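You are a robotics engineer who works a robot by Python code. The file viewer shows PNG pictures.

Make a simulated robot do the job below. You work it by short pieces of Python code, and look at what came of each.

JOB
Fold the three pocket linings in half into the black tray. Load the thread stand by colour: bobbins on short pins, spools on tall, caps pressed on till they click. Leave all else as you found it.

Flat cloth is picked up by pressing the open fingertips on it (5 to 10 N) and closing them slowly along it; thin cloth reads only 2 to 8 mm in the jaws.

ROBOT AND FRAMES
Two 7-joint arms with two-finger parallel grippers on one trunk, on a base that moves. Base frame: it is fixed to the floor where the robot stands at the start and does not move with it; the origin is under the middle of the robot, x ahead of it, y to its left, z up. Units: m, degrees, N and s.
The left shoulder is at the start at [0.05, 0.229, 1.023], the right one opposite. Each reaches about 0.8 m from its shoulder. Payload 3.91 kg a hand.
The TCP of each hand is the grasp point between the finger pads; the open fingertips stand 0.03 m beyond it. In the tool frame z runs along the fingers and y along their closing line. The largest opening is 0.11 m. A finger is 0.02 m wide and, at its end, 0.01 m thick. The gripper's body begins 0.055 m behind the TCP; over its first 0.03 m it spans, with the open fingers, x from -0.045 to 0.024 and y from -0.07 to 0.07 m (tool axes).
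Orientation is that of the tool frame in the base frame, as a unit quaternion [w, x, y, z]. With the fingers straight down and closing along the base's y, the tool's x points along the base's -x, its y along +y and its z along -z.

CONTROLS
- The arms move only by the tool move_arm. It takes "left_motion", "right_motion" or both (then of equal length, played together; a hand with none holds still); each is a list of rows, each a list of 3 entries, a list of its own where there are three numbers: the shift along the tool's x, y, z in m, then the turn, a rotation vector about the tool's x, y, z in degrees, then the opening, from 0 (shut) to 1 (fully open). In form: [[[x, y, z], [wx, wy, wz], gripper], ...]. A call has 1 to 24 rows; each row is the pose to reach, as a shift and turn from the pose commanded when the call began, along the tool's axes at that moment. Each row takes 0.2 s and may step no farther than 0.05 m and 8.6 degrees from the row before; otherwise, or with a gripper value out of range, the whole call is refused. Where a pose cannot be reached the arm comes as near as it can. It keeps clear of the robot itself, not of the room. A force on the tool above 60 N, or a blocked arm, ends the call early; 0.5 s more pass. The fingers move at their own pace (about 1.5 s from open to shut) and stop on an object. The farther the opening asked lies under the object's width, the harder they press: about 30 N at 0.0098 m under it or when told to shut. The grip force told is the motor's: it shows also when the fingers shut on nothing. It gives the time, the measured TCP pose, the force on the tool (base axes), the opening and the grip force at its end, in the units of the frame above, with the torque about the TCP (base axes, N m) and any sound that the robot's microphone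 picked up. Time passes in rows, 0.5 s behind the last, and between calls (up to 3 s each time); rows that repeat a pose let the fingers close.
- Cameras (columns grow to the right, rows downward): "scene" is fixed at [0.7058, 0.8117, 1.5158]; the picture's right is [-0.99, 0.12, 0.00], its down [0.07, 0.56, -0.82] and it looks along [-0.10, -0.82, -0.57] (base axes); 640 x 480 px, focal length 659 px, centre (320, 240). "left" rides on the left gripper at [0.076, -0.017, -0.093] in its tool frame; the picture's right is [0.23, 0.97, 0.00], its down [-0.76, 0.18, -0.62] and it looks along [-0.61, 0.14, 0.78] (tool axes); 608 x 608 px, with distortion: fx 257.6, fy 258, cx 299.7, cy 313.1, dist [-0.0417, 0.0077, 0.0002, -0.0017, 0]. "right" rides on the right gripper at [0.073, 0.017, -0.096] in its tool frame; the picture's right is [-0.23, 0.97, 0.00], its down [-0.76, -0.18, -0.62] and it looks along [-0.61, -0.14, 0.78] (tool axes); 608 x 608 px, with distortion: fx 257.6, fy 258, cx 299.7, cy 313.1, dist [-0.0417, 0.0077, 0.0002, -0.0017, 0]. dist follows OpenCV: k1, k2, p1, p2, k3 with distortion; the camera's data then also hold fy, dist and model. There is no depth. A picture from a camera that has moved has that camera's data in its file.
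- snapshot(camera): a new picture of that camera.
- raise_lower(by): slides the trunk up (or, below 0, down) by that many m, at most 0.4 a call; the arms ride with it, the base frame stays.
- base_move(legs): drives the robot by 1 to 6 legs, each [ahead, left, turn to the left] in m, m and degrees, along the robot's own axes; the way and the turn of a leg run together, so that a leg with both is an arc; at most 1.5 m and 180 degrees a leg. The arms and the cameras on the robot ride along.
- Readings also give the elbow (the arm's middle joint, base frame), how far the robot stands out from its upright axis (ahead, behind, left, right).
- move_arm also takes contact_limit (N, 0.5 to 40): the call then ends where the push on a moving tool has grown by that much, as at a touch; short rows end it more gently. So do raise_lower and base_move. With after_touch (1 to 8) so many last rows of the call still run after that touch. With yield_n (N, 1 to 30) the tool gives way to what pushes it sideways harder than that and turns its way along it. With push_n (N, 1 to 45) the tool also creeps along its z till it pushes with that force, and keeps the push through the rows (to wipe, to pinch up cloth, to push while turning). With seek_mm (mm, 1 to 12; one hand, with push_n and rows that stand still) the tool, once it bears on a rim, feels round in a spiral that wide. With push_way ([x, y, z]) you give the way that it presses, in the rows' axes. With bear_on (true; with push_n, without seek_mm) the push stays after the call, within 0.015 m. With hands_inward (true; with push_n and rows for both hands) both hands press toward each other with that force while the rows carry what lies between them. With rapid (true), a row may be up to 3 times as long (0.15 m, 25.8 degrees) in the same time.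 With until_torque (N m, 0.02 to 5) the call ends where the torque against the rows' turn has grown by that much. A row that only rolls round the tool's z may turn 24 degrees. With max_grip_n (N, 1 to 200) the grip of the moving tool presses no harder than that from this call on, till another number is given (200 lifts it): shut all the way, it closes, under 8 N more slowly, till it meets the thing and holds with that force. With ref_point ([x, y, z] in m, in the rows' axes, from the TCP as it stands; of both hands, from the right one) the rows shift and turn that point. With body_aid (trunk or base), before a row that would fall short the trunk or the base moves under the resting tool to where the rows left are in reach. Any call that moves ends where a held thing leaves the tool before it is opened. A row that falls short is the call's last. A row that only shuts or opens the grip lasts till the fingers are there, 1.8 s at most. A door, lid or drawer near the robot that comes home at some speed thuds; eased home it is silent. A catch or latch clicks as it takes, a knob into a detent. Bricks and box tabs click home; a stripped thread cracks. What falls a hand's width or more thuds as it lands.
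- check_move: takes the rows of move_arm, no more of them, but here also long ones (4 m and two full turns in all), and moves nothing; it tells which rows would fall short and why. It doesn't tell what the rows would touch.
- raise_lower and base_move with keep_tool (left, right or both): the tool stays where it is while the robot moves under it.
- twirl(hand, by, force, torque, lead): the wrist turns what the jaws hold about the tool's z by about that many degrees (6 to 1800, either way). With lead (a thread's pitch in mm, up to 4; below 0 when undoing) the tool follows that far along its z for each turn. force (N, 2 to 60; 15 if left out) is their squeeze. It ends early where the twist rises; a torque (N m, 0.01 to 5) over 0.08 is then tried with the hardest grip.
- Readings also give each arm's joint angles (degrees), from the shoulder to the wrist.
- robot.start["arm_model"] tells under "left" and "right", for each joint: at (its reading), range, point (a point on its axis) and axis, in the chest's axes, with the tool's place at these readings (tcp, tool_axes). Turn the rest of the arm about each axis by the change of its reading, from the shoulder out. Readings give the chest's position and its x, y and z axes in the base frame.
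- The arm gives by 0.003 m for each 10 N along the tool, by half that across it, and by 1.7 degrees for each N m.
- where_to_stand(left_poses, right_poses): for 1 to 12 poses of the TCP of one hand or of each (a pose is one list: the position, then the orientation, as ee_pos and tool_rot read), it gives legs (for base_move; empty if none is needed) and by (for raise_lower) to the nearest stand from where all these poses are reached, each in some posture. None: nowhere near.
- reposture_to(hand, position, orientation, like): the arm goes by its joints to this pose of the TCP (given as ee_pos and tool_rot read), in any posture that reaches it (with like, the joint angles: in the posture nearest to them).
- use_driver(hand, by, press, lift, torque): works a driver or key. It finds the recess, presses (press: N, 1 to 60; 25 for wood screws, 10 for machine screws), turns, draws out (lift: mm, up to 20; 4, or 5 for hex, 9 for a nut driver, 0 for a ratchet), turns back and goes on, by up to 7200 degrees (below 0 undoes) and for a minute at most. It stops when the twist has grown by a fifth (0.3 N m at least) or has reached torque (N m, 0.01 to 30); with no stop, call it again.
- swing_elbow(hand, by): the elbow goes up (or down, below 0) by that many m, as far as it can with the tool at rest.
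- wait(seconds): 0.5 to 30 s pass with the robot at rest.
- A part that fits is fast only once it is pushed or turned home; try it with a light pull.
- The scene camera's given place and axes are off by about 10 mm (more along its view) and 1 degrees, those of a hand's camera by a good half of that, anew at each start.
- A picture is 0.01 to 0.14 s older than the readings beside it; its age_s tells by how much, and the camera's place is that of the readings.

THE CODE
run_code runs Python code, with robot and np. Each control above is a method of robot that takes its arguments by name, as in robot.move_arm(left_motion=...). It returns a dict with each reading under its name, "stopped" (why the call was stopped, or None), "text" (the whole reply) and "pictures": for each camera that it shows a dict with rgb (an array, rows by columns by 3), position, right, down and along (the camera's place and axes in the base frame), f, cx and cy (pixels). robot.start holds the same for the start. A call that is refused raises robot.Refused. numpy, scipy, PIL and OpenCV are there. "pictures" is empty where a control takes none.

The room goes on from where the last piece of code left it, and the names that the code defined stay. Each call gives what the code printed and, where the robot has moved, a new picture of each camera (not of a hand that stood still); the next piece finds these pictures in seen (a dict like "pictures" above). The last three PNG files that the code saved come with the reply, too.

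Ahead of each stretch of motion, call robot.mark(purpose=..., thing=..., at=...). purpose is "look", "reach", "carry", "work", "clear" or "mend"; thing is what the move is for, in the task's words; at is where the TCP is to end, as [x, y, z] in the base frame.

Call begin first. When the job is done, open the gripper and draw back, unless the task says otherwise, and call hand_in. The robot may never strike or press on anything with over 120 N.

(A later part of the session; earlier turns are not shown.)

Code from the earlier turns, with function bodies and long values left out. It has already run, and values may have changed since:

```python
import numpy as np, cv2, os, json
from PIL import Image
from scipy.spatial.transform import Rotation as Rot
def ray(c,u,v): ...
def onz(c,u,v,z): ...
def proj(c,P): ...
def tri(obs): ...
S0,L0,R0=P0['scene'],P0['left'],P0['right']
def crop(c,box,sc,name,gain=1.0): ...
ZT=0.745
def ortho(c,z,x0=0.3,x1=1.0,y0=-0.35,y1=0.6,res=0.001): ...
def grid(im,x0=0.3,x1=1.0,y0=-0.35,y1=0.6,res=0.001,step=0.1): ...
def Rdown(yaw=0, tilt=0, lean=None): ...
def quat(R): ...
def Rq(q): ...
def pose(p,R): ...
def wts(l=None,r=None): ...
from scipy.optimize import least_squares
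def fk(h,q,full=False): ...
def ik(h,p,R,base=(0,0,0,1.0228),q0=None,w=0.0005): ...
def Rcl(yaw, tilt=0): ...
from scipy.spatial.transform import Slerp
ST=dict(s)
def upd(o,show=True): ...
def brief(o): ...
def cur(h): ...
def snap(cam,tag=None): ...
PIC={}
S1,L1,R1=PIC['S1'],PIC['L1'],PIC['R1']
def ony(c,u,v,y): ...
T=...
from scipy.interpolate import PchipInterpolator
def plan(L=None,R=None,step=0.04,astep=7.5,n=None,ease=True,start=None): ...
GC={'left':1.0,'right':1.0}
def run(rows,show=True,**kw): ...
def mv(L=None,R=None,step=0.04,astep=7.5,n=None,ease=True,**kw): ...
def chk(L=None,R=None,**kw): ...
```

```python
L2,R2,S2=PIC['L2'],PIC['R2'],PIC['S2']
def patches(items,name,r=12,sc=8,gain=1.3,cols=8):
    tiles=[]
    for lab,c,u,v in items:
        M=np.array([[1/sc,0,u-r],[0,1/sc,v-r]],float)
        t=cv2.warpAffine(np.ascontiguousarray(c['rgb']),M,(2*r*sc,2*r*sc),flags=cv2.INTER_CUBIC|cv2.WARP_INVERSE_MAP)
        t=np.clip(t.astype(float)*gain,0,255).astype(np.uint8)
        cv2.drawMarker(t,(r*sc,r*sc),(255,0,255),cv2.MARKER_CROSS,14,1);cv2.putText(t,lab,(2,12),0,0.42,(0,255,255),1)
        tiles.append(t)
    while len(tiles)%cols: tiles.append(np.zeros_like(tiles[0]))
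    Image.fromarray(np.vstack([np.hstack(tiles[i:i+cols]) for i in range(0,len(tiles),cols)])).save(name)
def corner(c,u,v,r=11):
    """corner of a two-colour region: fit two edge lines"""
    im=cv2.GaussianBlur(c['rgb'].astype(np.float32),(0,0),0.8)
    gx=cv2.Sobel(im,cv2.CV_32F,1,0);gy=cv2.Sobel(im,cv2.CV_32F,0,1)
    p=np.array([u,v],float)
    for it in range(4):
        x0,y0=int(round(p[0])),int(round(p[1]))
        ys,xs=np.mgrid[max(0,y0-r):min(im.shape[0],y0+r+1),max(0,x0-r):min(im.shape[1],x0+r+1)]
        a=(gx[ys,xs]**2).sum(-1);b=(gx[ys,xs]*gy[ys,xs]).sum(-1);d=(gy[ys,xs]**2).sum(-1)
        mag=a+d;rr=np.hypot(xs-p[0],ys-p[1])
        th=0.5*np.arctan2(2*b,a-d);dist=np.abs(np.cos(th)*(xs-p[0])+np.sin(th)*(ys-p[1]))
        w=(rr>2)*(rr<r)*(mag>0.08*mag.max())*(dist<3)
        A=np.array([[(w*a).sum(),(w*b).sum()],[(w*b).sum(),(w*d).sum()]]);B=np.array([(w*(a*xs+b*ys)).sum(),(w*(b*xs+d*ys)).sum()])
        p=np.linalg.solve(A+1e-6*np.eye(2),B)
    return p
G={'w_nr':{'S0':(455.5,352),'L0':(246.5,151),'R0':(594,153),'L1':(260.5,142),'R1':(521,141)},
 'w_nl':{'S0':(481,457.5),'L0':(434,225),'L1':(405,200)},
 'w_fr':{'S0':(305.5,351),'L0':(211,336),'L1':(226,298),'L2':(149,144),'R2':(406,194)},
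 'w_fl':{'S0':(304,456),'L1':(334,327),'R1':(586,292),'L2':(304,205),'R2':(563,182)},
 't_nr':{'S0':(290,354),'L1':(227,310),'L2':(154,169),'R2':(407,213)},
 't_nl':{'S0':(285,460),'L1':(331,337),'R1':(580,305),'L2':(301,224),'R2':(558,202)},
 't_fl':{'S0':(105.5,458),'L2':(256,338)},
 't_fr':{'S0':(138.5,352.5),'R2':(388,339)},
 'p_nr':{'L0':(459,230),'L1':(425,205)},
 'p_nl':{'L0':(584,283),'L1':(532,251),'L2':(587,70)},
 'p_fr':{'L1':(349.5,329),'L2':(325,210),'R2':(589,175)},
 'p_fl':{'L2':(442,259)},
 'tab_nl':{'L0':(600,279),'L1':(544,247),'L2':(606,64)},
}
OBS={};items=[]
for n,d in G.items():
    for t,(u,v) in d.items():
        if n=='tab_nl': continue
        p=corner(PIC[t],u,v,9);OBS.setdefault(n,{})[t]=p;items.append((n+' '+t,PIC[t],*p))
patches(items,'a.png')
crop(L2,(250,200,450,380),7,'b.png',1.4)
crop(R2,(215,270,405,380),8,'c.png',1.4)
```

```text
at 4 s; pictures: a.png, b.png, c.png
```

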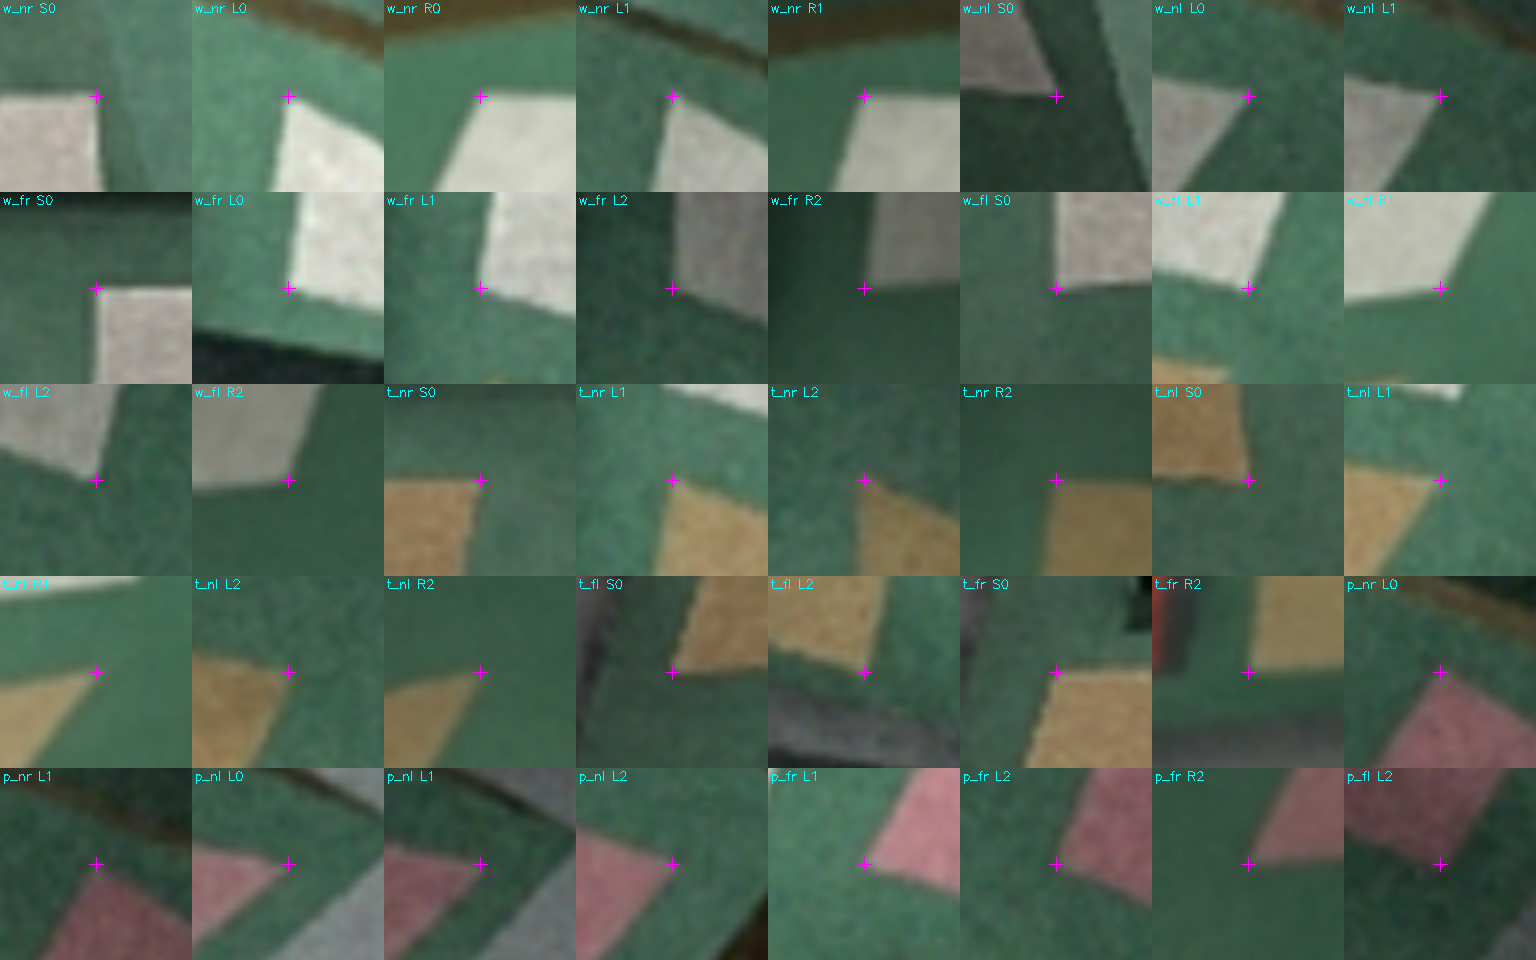

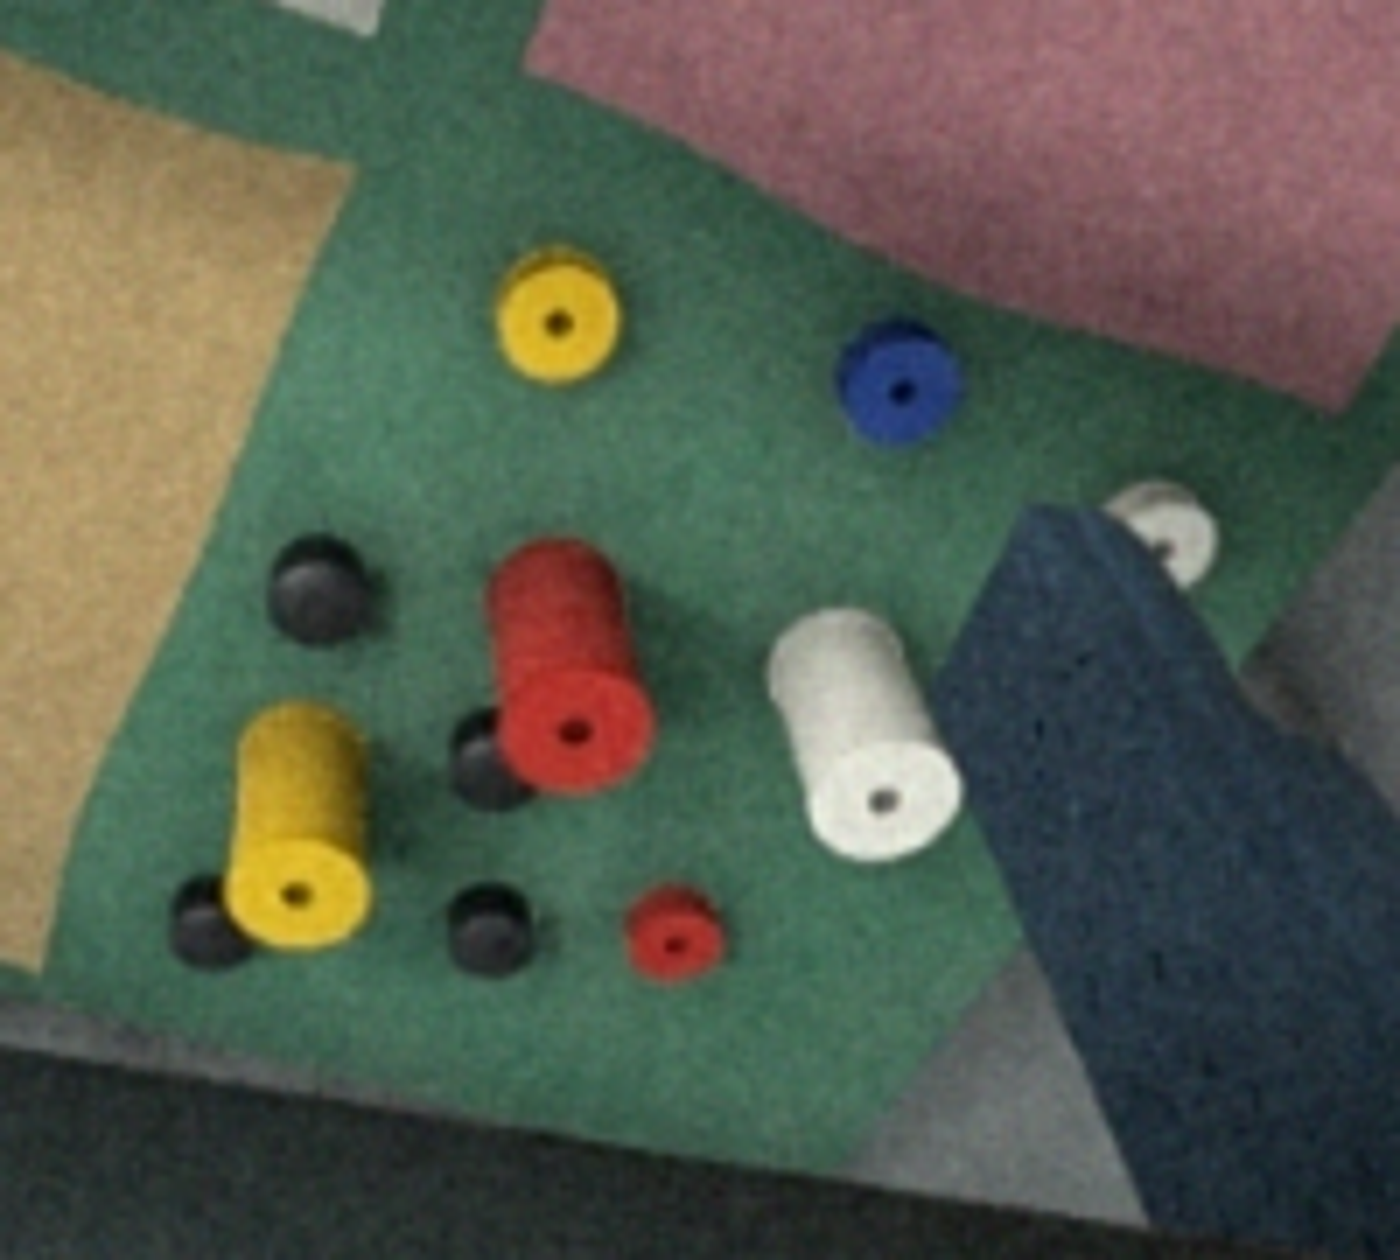

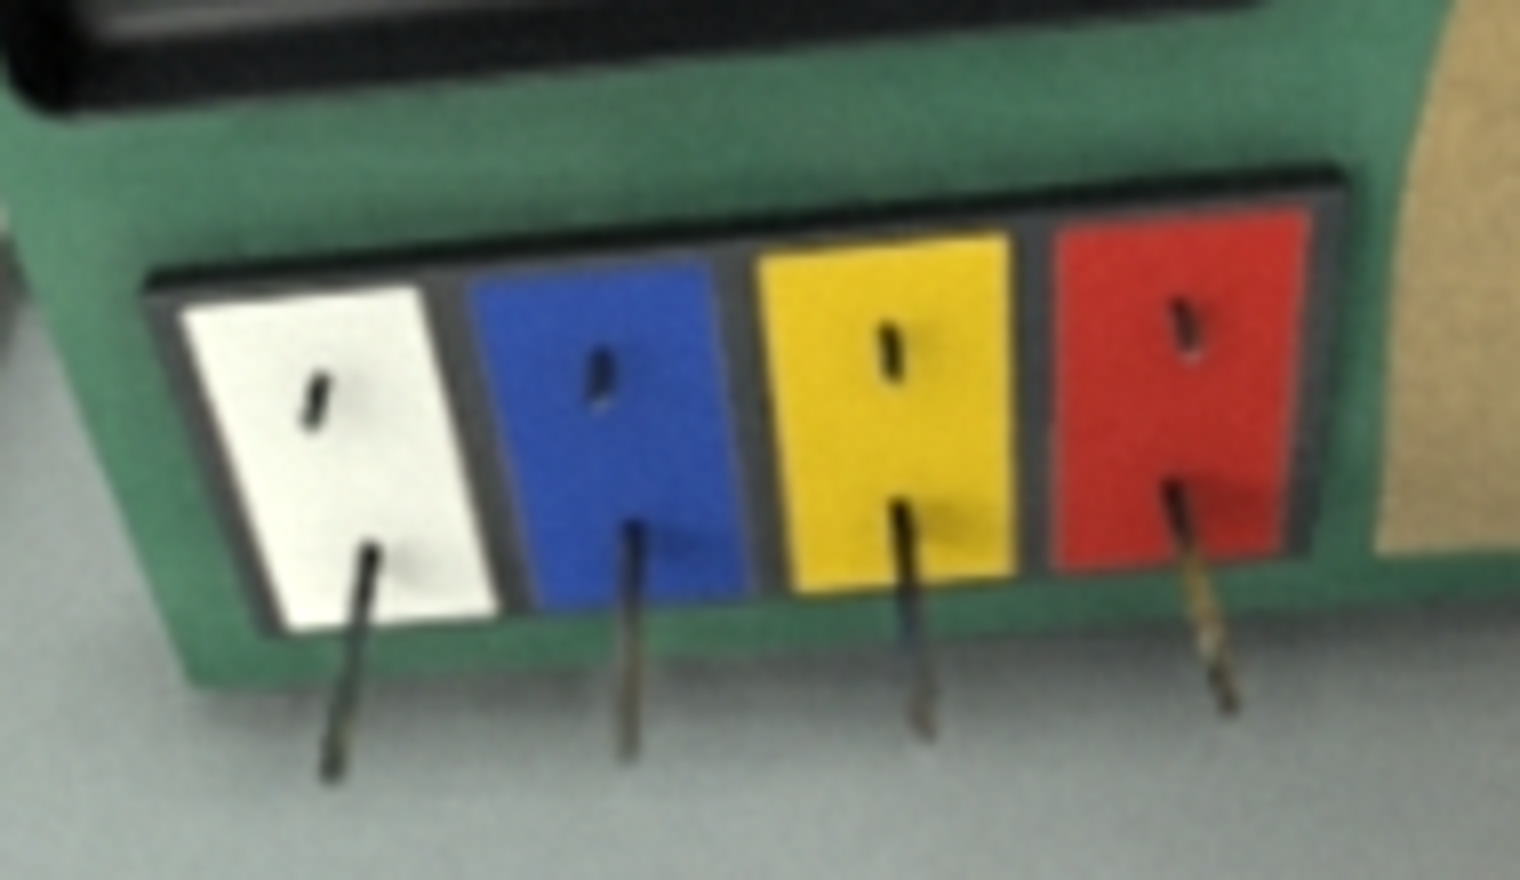

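```python
def hole(c,u,v,r=4):
    g=cv2.GaussianBlur(c['rgb'].astype(np.float32).sum(-1),(0,0),0.6);p=np.array([u,v],float)
    for it in range(4):
        x0,y0=int(round(p[0])),int(round(p[1]));ys,xs=np.mgrid[y0-r-1:y0+r+2,x0-r-1:x0+r+2]
        rr=np.hypot(xs-p[0],ys-p[1]);t=g[ys,xs];bg=np.median(t[(rr>r-1)&(rr<r+1)]);lo=t[rr<r].min()
        w=np.clip((bg-t)/(bg-lo)-0.25,0,0.4)*(rr<r);p=np.array([(w*xs).sum(),(w*ys).sum()])/w.sum()
    return p
items=[]
def add(n,t,u,v,kind='c',r=None):
    c=PIC[t];p=corner(c,u,v,r or 7) if kind=='c' else hole(c,u,v,r or 4) if kind=='h' else np.array([u,v],float)
    OBS.setdefault(n,{})[t]=p;items.append((n+' '+t,c,*p))
# stand patch corners: colour, n/f (near/far), r/l
for n,(a,b) in {'sW_nr':((772,245),(180,312)),'sW_nl':((752,375),(418,287)),'sW_fl':((317,377),(500,611)),'sW_fr':((355,245),(287,632)),
   'sY_nr':((718,567),(757,256)),'sY_nl':((698,720),(1007,234)),'sY_fl':((226,722),(1016,574)),'sR_nl':((665,917),(1310,210)),'sR_fl':((172,920),(1280,556))}.items():
    add(n,'S0',130+a[0]/8-0.44,220+a[1]/8-0.44,r=6);add(n,'R2',215+b[0]/8-0.44,270+b[1]/8-0.44,r=6)
add('spB','S0',422,257,'h',3);add('spB','R0',393.5,236,'h',7);add('spB','R1',369.5,202,'h',5);add('spB','L1',62,115,'h',7)
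add('spY','S0',166.5,460.5,'h',5);add('spY','L2',292,327.3,'h');add('spY','R2',567,307,'h',3)
add('boY','L1',352.5,350,'h',3);add('boY','L2',329.5,245.5,'h');add('boY','R2',597,210,'h')
add('boB','L1',389,354,'h',3);add('boB','L2',378.5,255.5,'h')
patches(items,'a.png')
def camfix(c,d,e=None):
    """d: 6-vector change of the camera in its own axes; e: change of the tool pose in base axes"""
    Rc=np.array([c['right'],c['down'],c['along']],float).T
    U,_,Vt=np.linalg.svd(Rc);Rc=U@Vt
    p=np.array(c['position'],float)+Rc@d[:3];Rc=Rc@Rot.from_rotvec(d[3:]).as_matrix()
    if e is not None:
        Re=Rot.from_rotvec(e[3:]).as_matrix();p=c['tcp']+e[:3]+Re@(p-c['tcp']);Rc=Re@Rc
    o=dict(c);o.update(position=p,right=Rc[:,0],down=Rc[:,1],along=Rc[:,2]);return o
CAL={'left':np.zeros(6),'right':np.zeros(6),'scene':np.zeros(6)};PT={};VE={}
def C(t,ve=False):
    c=PIC[t] if isinstance(t,str) else t
    return camfix(c,CAL[c.get('hand','scene')],VE.get(t) if ve else None)
TOOLOBS=[]  # (hand, tool point, pixel, sigma)
ZPRI=[0.751,0.02]
def ba(sv=0.002,sr=0.25,verbose=True):
    global ZT
    names=list(OBS);views=sorted({t for d in OBS.values() for t in d if 'hand' in PIC[t]})
    flat=lambda n:n[:2] in('w_','t_','p_')
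    x0=[*CAL['left'],*CAL['right'],*CAL['scene'],ZT]
    for t in views: x0+=list(VE.get(t,np.zeros(6)))
    for n in names:
        if n not in PT:
            ob=[(C(t),*p) for t,p in OBS[n].items()]
            PT[n]=onz(*ob[0],ZT) if (flat(n) or len(ob)<2) else tri(ob)[0]
        x0+=list(PT[n])
    nv=len(views);allv=sorted({t for d in OBS.values() for t in d})
    idx={t:[i for i,n in enumerate(names) if t in OBS[n]] for t in allv};uv={t:np.array([OBS[names[i]][t] for i in idx[t]]) for t in allv}
    fl=[i for i,n in enumerate(names) if flat(n)];sp=[i for i,n in enumerate(names) if n[0]=='s' and n[2]=='_']
    def f(x,rep=False):
        cal={'left':x[0:6],'right':x[6:12],'scene':x[12:18]};z=x[18];ve=x[19:19+6*nv].reshape(-1,6);P=x[19+6*nv:].reshape(-1,3)
        r=[]
        for t in allv:
            c=PIC[t];cc=camfix(c,cal[c.get('hand','scene')],ve[views.index(t)] if t in views else None)
            e=proj(cc,P[idx[t]])-uv[t];r.append(e.ravel()/0.4)
            if rep: print(t,'rms %.2f'%np.sqrt((e**2).mean()),'worst',names[idx[t][np.abs(e).max(1).argmax()]],'%.1f'%np.abs(e).max(),ve[views.index(t)]*np.r_[[1000]*3,[57.3]*3] if t in views else '')
        for h,pt,px,sg in TOOLOBS:
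            c=PIC['L0' if h=='left' else 'R0'];r.append((proj(camfix(c,cal[h]),c['tcp']+c['R']@pt)[0]-px)/sg)
        for h in('left','right'): r.append(cal[h]/np.r_[[0.004]*3,[np.radians(0.7)]*3])
        r.append(cal['scene']/np.r_[0.01,0.01,0.02,[np.radians(1)]*3])
        r.append((ve/np.r_[[sv]*3,[np.radians(sr)]*3]).ravel())
        r.append((P[fl,2]-z)/0.0003);r.append((P[sp,2]-P[sp,2].mean())/0.0003);r.append([(z-ZPRI[0])/ZPRI[1]])
        return np.concatenate(r)
    o=least_squares(f,np.array(x0),loss='soft_l1',f_scale=2.5,x_scale=0.001);x=o.x
    CAL.update(left=x[0:6],right=x[6:12],scene=x[12:18]);ZT=x[18]
    for i,t in enumerate(views): VE[t]=x[19+6*i:25+6*i]
    for i,n in enumerate(names): PT[n]=x[19+6*nv+3*i:22+6*nv+3*i]
    if verbose:
        f(x,True)
        for k in CAL: print(k,CAL[k]*np.r_[[1000]*3,[57.3]*3])
        print('ZT',ZT)
ba()
for n in PT: print(n,PT[n])
```

```text
L0 rms 0.10 worst p_nr 0.2 [ 0.2978  0.9021  0.1083 -0.028   0.0016 -0.0165]
L1 rms 0.18 worst t_nl 0.4 [0.6545 0.1579 0.0604 0.0709 0.0987 0.0324]
L2 rms 0.13 worst t_nl 0.4 [ 0.1129 -0.2318  0.4256 -0.0339 -0.0006 -0.0135]
R0 rms 0.04 worst spB 0.0 [-0.3619 -0.3257 -0.1949  0.0244  0.0009 -0.05  ]
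R1 rms 0.10 worst t_nl 0.2 [ 0.0714  0.0373 -0.4631 -0.0027 -0.0526  0.022 ]
R2 rms 0.31 worst sR_nl 0.8 [-0.1364 -0.3715 -0.4522 -0.0319 -0.0675 -0.0586]
S0 rms 0.42 worst sR_nl 1.9 
left [2.2655 6.1831 1.122  0.4156 0.3549 0.1244]
right [-3.0371 -3.9199  2.8935 -0.7387 -0.5564  0.6339]
scene [ 19.2199 -14.7009  -6.6571  -0.3316  -0.1565  -0.8528]
ZT 0.7568501390262028
w_nr [0.3659 0.0477 0.7568]
w_nl [0.3889 0.2557 0.7569]
w_fr [0.6134 0.0195 0.7568]
w_fl [0.636  0.2278 0.757 ]
t_nr [0.6402 0.0239 0.7568]
t_nl [0.6625 0.231  0.7569]
t_fl [0.911  0.2025 0.7569]
t_fr [ 0.8878 -0.0042  0.7567]
p_nr [0.3872 0.2864 0.7568]
p_nl [0.4098 0.4941 0.7568]
p_fr [0.6342 0.2587 0.7569]
p_fl [0.656  0.4652 0.7569]
sW_nr [ 0.746  -0.2634  0.7684]
sW_nl [ 0.7499 -0.2115  0.7684]
sW_fl [ 0.8523 -0.2202  0.7684]
sW_fr [ 0.8466 -0.2723  0.7686]
sY_nr [ 0.7563 -0.1374  0.7685]
sY_nl [ 0.761  -0.0852  0.7685]
sY_fl [ 0.8627 -0.0942  0.7686]
sR_nl [ 0.7638 -0.0212  0.7683]
sR_fl [ 0.8706 -0.0282  0.7681]
spB [ 0.3801 -0.1481  0.8116]
spY [0.8156 0.2576 0.8127]
boY [0.6803 0.2811 0.768 ]
boB [0.6751 0.3598 0.7686]
at 4 s; pictures: a.png
```

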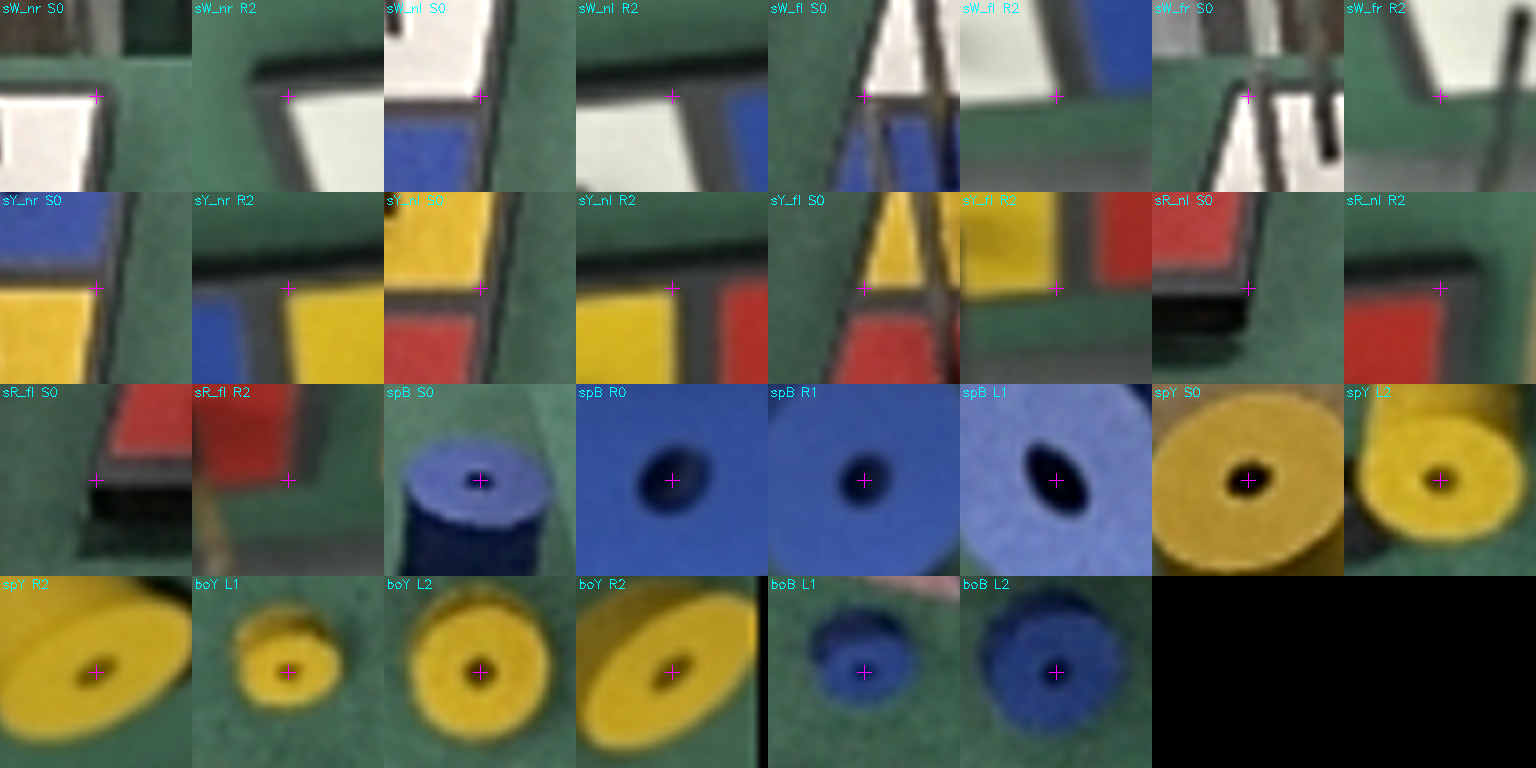

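```python
for n in('sR_nl','sR_fl','sW_fr'): OBS.pop(n);PT.pop(n)
ba(verbose=False)
def midline(k,sp=0.166):
    r=(PT[k+'_nr']+PT[k+'_fr'])/2;l=(PT[k+'_nl']+PT[k+'_fl'])/2
    c=(r+l)/2;u=(l-r)/np.linalg.norm(l-r);yaw=np.degrees(np.arctan2(-u[0],u[1]))
    return c+u*sp/2,c-u*sp/2,yaw
pl,pr,yaw=midline('w');print(pl,pr,yaw,ZT)
up=lambda p,z:np.array([p[0],p[1],z])
Lw=[(up(pl,0.85),Rcl(yaw),0.45)];Rw=[(up(pr,0.85),Rcl(yaw),0.45)]
chk(Lw,Rw)
chk(Lw+[(up(pl,0.787),None,None)],Rw+[(up(pr,0.787),None,None)])
```

```text
[0.5091 0.2191 0.7571] [0.4911 0.0541 0.7572] -6.227741840332403 0.7571331613663047
15 rows: every row is in reach
16 rows: every row is in reach
at 4 s; pictures: scene
```

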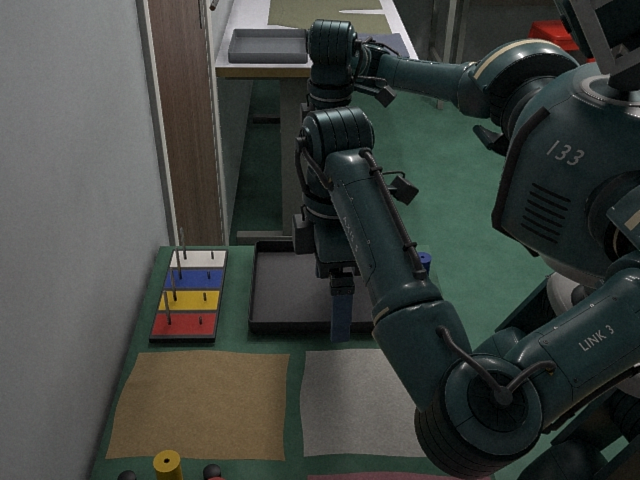

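```python
robot.mark(purpose='reach',thing='white pocket lining',at=[float(pl[0]),float(pl[1]),0.787])
o=mv(Lw,Rw)
for k in('left','right','scene'): snap(k,k[0].upper()+'3')
def show(t,pts,name,gain=1.2,sc=2):
    c=C(t);im=np.clip(c['rgb'].astype(float)*gain,0,255).astype(np.uint8);im=cv2.resize(im,None,fx=sc,fy=sc,interpolation=cv2.INTER_CUBIC)
    for n,p in pts.items():
        d=p-c['position']
        if d@c['along']/np.linalg.norm(d)<0.45: continue
        u,v=(proj(c,p)[0]+0.5)*sc-0.5;cv2.drawMarker(im,(int(round(u)),int(round(v))),(255,0,255),cv2.MARKER_CROSS,10,1);cv2.putText(im,n,(int(u)+5,int(v)-5),0,0.45,(0,255,255),1)
    Image.fromarray(im).save(name)
show('L3',PT,'a.png');show('R3',PT,'b.png')
```

```text
t=7.4 stop=None
 l p=[0.5089 0.219  0.8496] F=[ 0.3  0.  -0.2] w=0.0488 g=0.1 q=[ 73  40 -92 131  72 -89  -7]
 r p=[0.492  0.0551 0.8504] F=[-0.3 -0.6  0.5] w=0.0511 g=0.0 q=[  68   26  -89  128 -110   96   19] 
 base [0.2155, 0.095, 1.8] [0.2123, 0.096, 1.125] ["left joints allow a turn about the tool's z of: [170.0, -190.0]", "right joints allow a turn about the tool's z of: [160.0, -200.0]"]
at 7 s; pictures: scene, right, left, a.png, b.png
```

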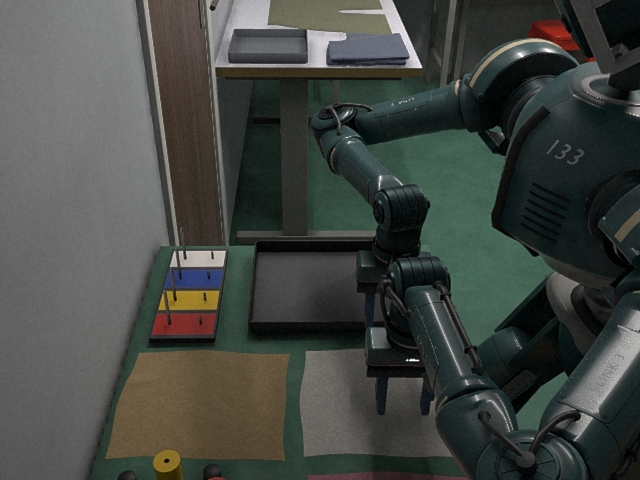

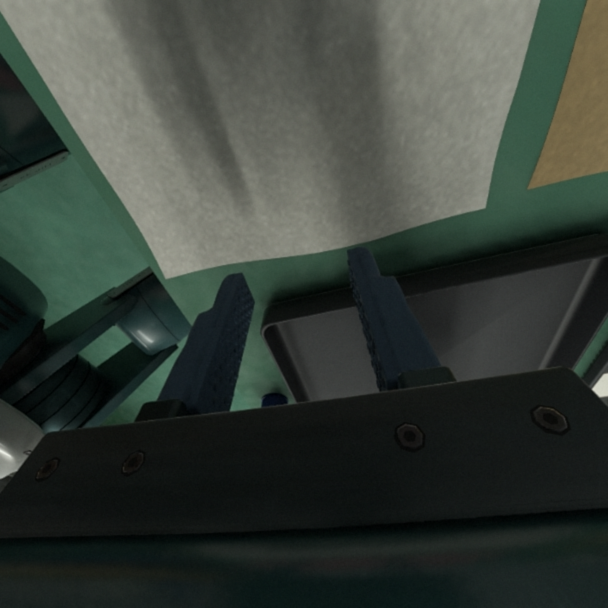

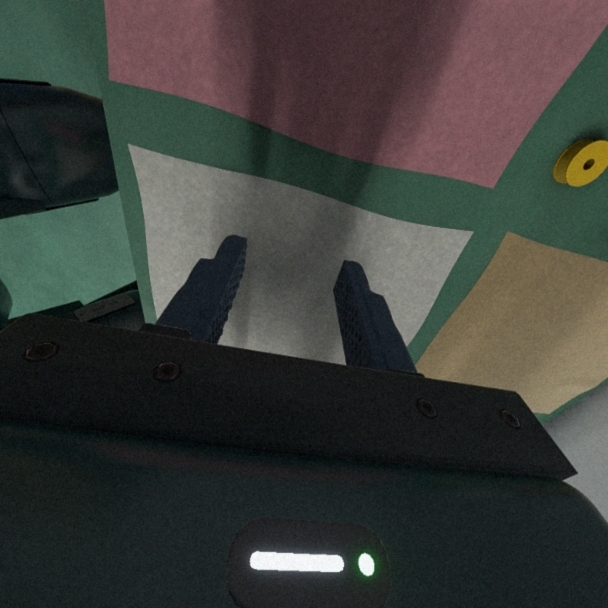

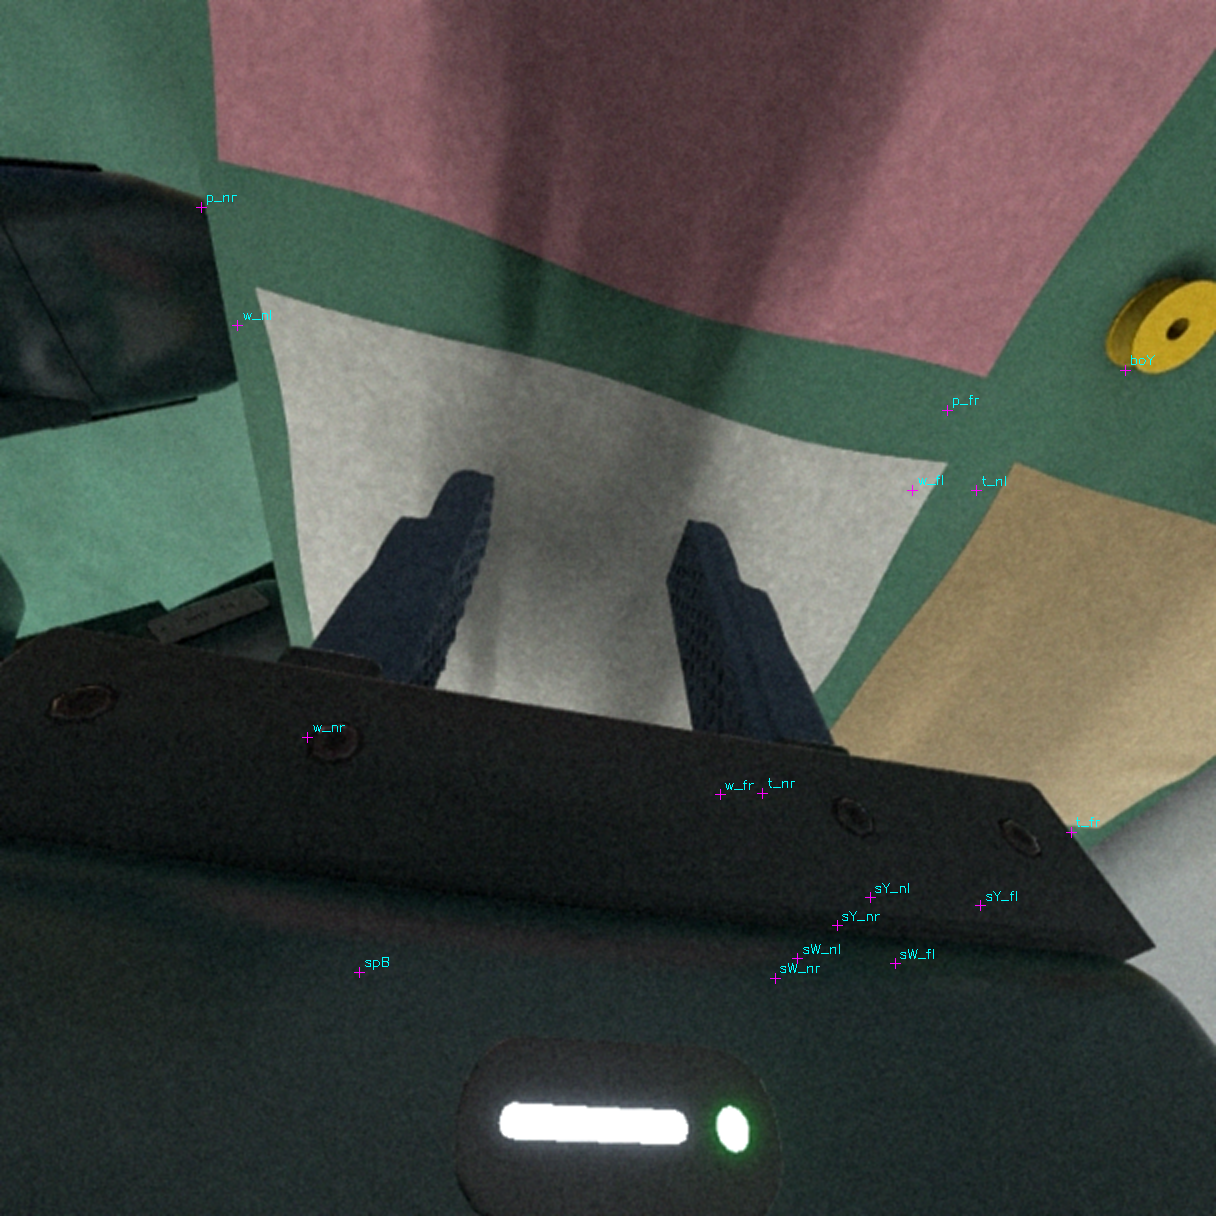

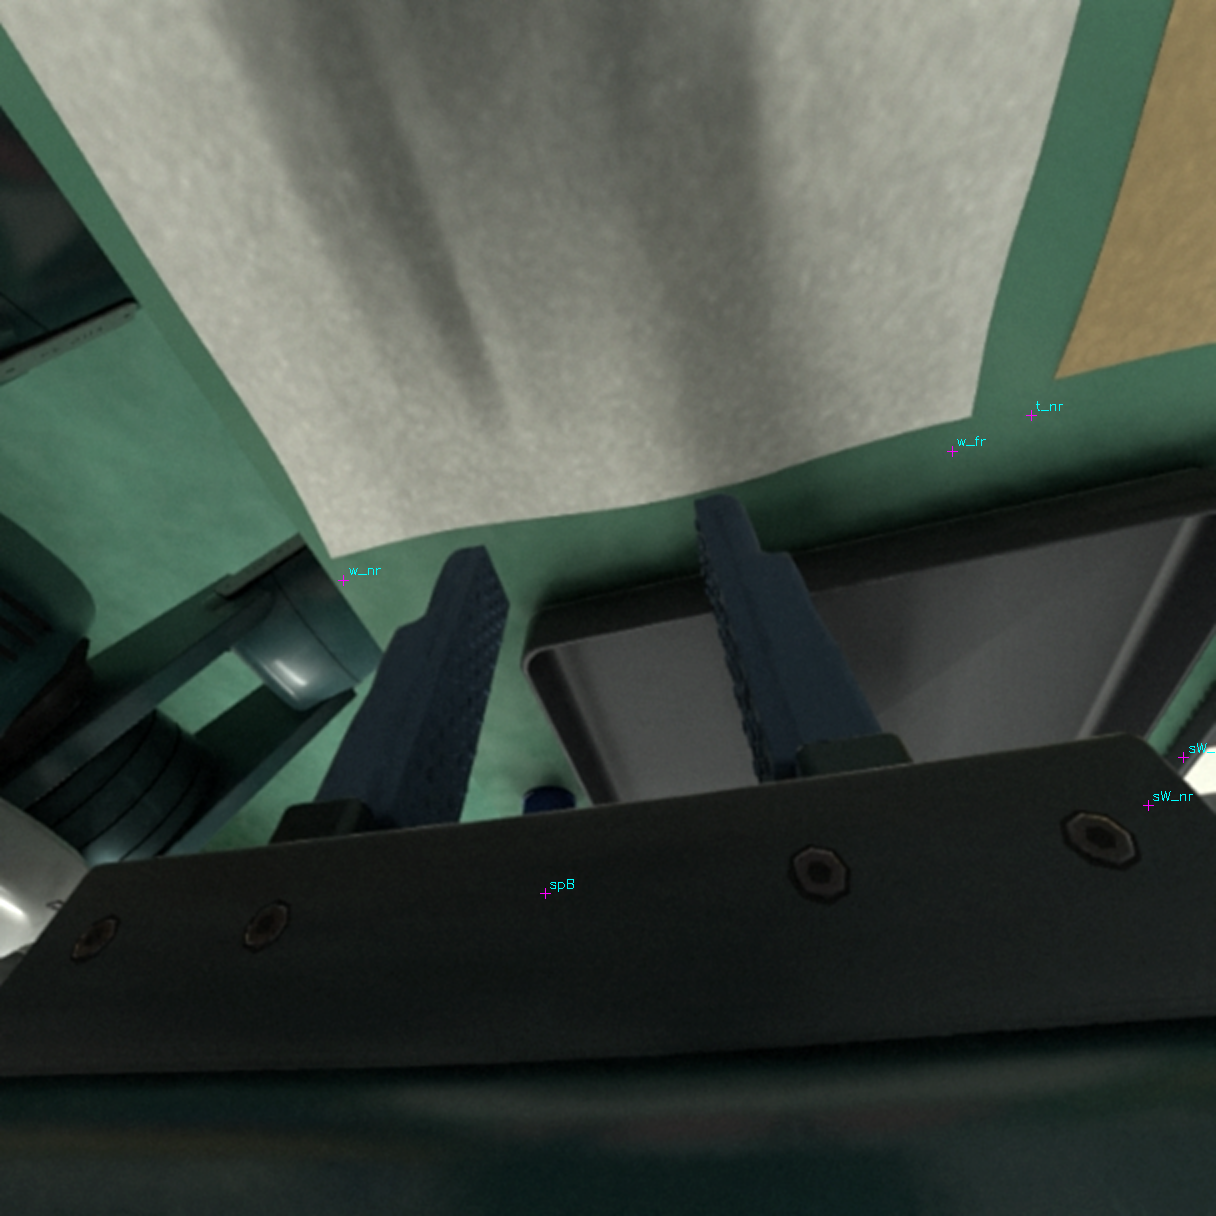

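```python
items=[]
for n,u,v in[('p_nr',109,80),('w_nl',128,144),('p_fr',494,188),('w_fl',474,231),('t_nl',507,231)]: add(n,'L3',u,v,r=9)
add('boY','L3',588.5,164.5,'h',8)
for n,u,v in[('w_nr',165,279),('w_fr',486,208),('t_nr',528,189)]: add(n,'R3',u,v,r=9)
ba()
for n in PT: print(n,PT[n])
items=[]
for t in('L0','L3','R0','R3'):
    c=C(t)
    for sy in(-1,1):
        for sx in(1,-1):
            items.append((t+' %d %d'%(sy,sx),c,*proj(c,c['tcp']+c['R']@np.array([0.01*sx,sy*c.get('width',0.11)/2,0.03]))[0]))
patches(items,'a.png',r=24,sc=6,cols=4,gain=1.6)
```

```text
L0 rms 0.10 worst p_nr 0.2 [0.285  1.4955 0.1965 0.016  0.0087 0.03  ]
L1 rms 0.18 worst t_nr 0.3 [0.5844 1.0146 0.0735 0.0935 0.0939 0.0716]
L2 rms 0.18 worst t_nl 0.5 [ 0.1252  0.3086 -0.0069 -0.0321  0.0425  0.075 ]
L3 rms 0.07 worst t_nl 0.1 [-1.8186 -0.823   0.1656 -0.0068  0.0931 -0.1927]
R0 rms 0.02 worst w_nr 0.0 [-0.0611 -0.1237  0.0604  0.031  -0.0067 -0.0371]
R1 rms 0.11 worst w_fl 0.2 [ 0.042   0.0938 -0.2727 -0.0115 -0.0374 -0.049 ]
R2 rms 0.12 worst w_fl 0.3 [ 0.3473 -0.8586  0.3192 -0.1066 -0.0151 -0.0143]
R3 rms 0.06 worst w_fr 0.1 [ 0.7803 -0.9865 -0.9539 -0.025  -0.0616  0.0026]
S0 rms 0.09 worst sY_nr 0.3 
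left [ 2.6808 13.2657  4.4359  0.4822  0.2282  0.115 ]
right [ 0.9883  1.4916  6.5274 -0.7569 -0.4685  0.6199]
scene [ 9.8581 -9.002  -8.1804 -0.061   0.0066 -0.8961]
ZT 0.7587683544078312
w_nr [0.3729 0.0499 0.7588]
w_nl [0.3961 0.2578 0.7587]
w_fr [0.6203 0.0217 0.7588]
w_fl [0.6427 0.2298 0.7588]
t_nr [0.6469 0.026  0.7588]
t_nl [0.6693 0.2332 0.7587]
t_fl [0.9166 0.2047 0.7588]
t_fr [ 0.8934 -0.0017  0.7587]
p_nr [0.3943 0.2884 0.7588]
p_nl [0.4169 0.4953 0.7588]
p_fr [0.6407 0.2603 0.7588]
p_fl [0.6624 0.4664 0.7588]
sW_nr [ 0.7517 -0.2594  0.7723]
sW_nl [ 0.7556 -0.2078  0.7723]
sW_fl [ 0.8574 -0.2162  0.7723]
sY_nr [ 0.762  -0.1341  0.7723]
sY_nl [ 0.7667 -0.0821  0.7723]
sY_fl [ 0.8679 -0.0908  0.7723]
spB [ 0.3869 -0.1455  0.8141]
spY [0.8219 0.2598 0.8142]
boY [0.687  0.2834 0.7693]
boB [0.6815 0.3614 0.7705]
at 7 s; pictures: a.png
```

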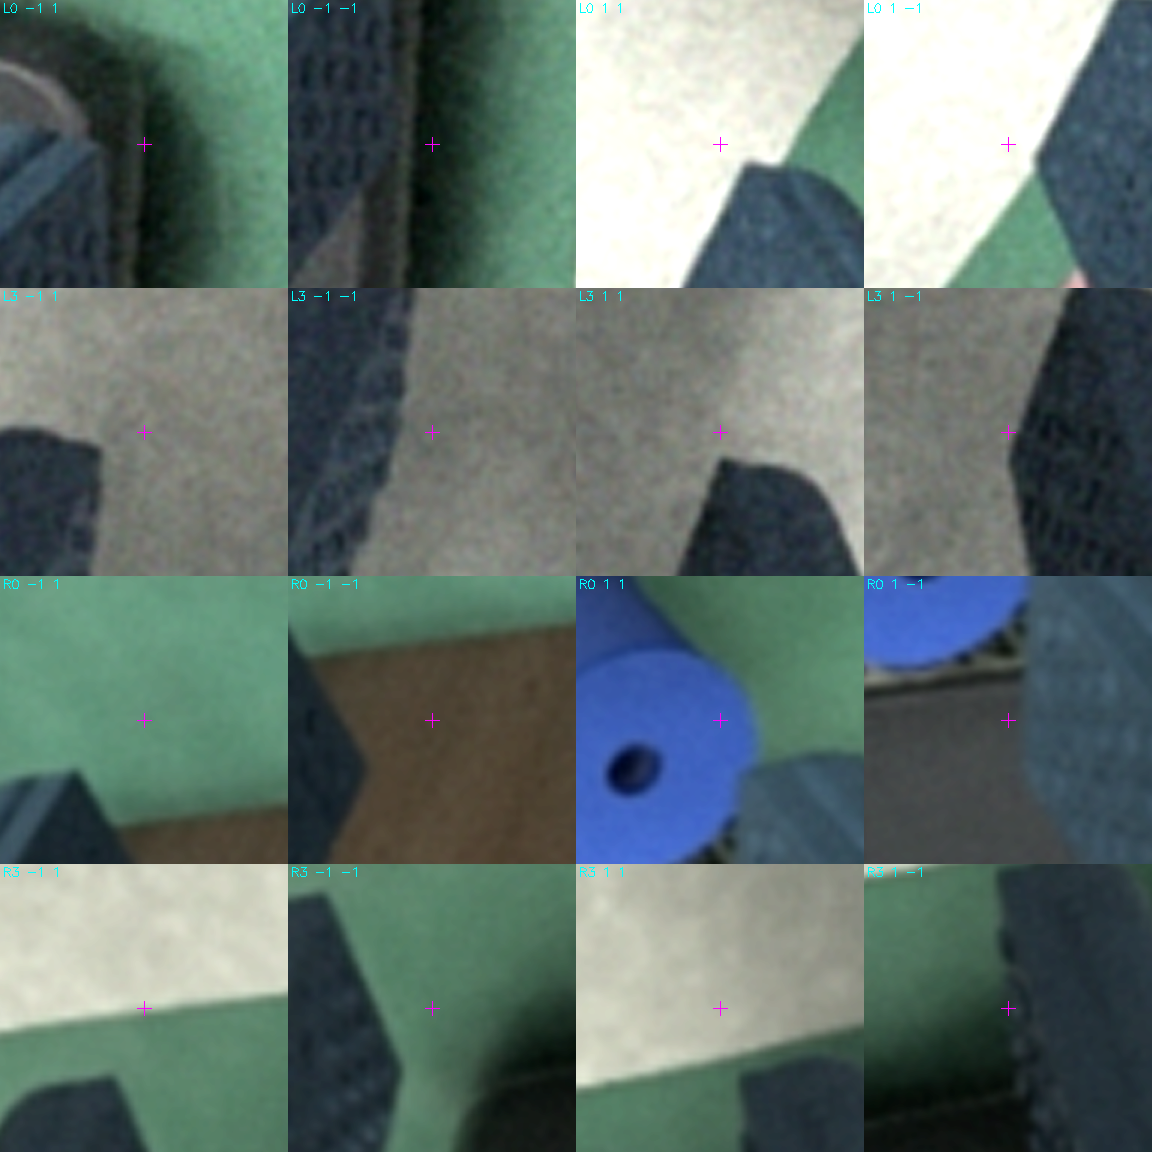

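```python
offs={('L0',-1,1):(-7.3,0.5),('L0',1,1):(4.5,3),('L0',1,-1):(4.5,2.7),('L3',-1,1):(-7,2.7),('L3',1,1):(0.5,4.3),('L3',1,-1):(0.3,4.7),
('R0',-1,1):(-11,8.3),('R0',-1,-1):(-10.8,8.3),('R0',1,1):(3,8.8),('R3',-1,1):(-4.8,11.3),('R3',-1,-1):(-4.8,10.7),('R3',1,1):(3.5,11.2)}
TOOLOBS.clear();FP={}
for (t,sy,sx),d in offs.items():
    c=C(t);px=proj(c,c['tcp']+c['R']@np.array([0.01*sx,sy*c.get('width',0.11)/2,0.03]))[0]+d;FP[(t,sy,sx)]=px
    w=0.11 if t[1]=='0' else 0.0495
    TOOLOBS.append((c['hand'],np.array([0.01*sx,sy*w/2,0.03]),px,1.0))
ba()
for h,pt,px,sg in TOOLOBS:
    c=C('L0' if h=='left' else 'R0');print(h,pt,proj(c,c['tcp']+c['R']@pt)[0]-px)
print(midline('w'))
for t in('L3','R3'):
    c=C(t);print(t,{n:onz(c,*OBS[n][t],ZT) for n in OBS if t in OBS[n] and n[0]=='w'})
```

```text
L0 rms 0.10 worst p_nr 0.2 [-0.0243  0.8571 -0.4548 -0.0265  0.0319  0.1014]
L1 rms 0.17 worst t_nr 0.3 [ 0.2324  0.2276 -1.1607  0.0867  0.0783  0.1265]
L2 rms 0.18 worst t_nl 0.4 [-1.1048 -0.1805 -1.2493 -0.0944  0.066   0.0948]
L3 rms 0.07 worst t_nl 0.1 [-1.2425  0.9759 -0.5183  0.0241  0.1119 -0.1568]
R0 rms 0.04 worst spB 0.0 [ 1.3911 -0.6322  0.9691  0.0747 -0.0656 -0.0895]
R1 rms 0.11 worst w_fl 0.2 [ 0.8717 -0.2564  0.302  -0.0131 -0.0811 -0.1815]
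R2 rms 0.12 worst w_fl 0.3 [ 0.2301 -1.9327  1.0733 -0.0145  0.0349 -0.1554]
R3 rms 0.07 worst w_fr 0.1 [ 0.0226  0.8419  0.977   0.0106 -0.0782 -0.1031]
S0 rms 0.10 worst sY_nr 0.3 
left [ 2.3473 10.4625 12.214   0.5406  0.3354  0.1118]
right [ 3.4346 -4.6843 15.4309 -0.9138 -0.3377  0.393 ]
scene [10.0442 -1.5725  0.5074 -0.07   -0.0565 -0.9811]
ZT 0.7511113425599663
left [ 0.01  -0.055  0.03 ] [ 0.4968 -0.2069]
left [0.01  0.055 0.03 ] [ 0.8867 -0.0897]
left [-0.01   0.055  0.03 ] [-0.3065  1.4807]
left [ 0.01   -0.0248  0.03  ] [ 0.1534 -0.3161]
left [0.01   0.0248 0.03  ] [-0.4075 -0.3827]
left [-0.01    0.0248  0.03  ] [-0.8589  0.6226]
right [ 0.01  -0.055  0.03 ] [-0.9446  0.344 ]
right [-0.01  -0.055  0.03 ] [0.7232 1.3391]
right [0.01  0.055 0.03 ] [-0.3908 -1.5656]
right [ 0.01   -0.0248  0.03  ] [ 1.8171 -0.7674]
right [-0.01   -0.0248  0.03  ] [2.7482 0.7324]
right [0.01   0.0248 0.03  ] [-3.253  -0.3938]
(array([0.518 , 0.2223, 0.7511]), array([0.5002, 0.0572, 0.7511]), np.float64(-6.135861581536713))
L3 {'w_nl': array([0.3987, 0.2557, 0.7511]), 'w_fl': array([0.645 , 0.2286, 0.7511])}
R3 {'w_nr': array([0.3754, 0.049 , 0.7511]), 'w_fr': array([0.6203, 0.0225, 0.7511])}
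at 7 s; pictures: none, as the robot has not moved
```

```python
pl,pr,yaw=midline('w');pl=pl+[0,-0.003,0];pr=pr+[0,-0.003,0]
o=mv([(up(pl,0.789),Rcl(yaw),0.45)],[(up(pr,0.789),Rcl(yaw),0.45)],step=0.03)
def still(gs): return [[[0,0,0],[0,0,0],float(g)] for g in gs]
robot.mark(purpose='work',thing='white pocket lining',at=[float(pl[0]),float(pl[1]),0.78])
o=run(dict(left_motion=still([0.45]*5),right_motion=still([0.45]*5)),push_n=7)
```

```text
t=8.6 stop=None
 l p=[0.5181 0.2197 0.7892] F=[ 0.5  0.2 -0.4] w=0.0488 g=0.1 q=[ 67  39 -96 124  63 -83 -10]
 r p=[0.5005 0.0536 0.7879] F=[-0.1 -0.5  0.4] w=0.0511 g=0.0 q=[  63   27  -95  122 -120   89   15] 
 base [0.2155, 0.095, 1.8] [0.2123, 0.096, 1.125] ["left joints allow a turn about the tool's z of: [170.0, -200.0]", "right joints allow a turn about the tool's z of: [180.0, -200.0]"]
t=10.1 stop=None
 l p=[0.5182 0.2193 0.7832] F=[-0.8  2.9  7.9] w=0.0488 g=0.0 q=[ 66  39 -97 124  62 -83 -11]
 r p=[0.4992 0.054  0.782 ] F=[-1.6 -1.9  8.1] w=0.0480 g=0.9 q=[  62   27  -95  122 -120   88   14] 
 base [0.2155, 0.095, 1.8] [0.2118, 0.0959, 1.1251] ["left joints allow a turn about the tool's z of: [170.0, -210.0]", "right joints allow a turn about the tool's z of: [180.0, -200.0]"]
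at 10 s; pictures: scene, right, left
```

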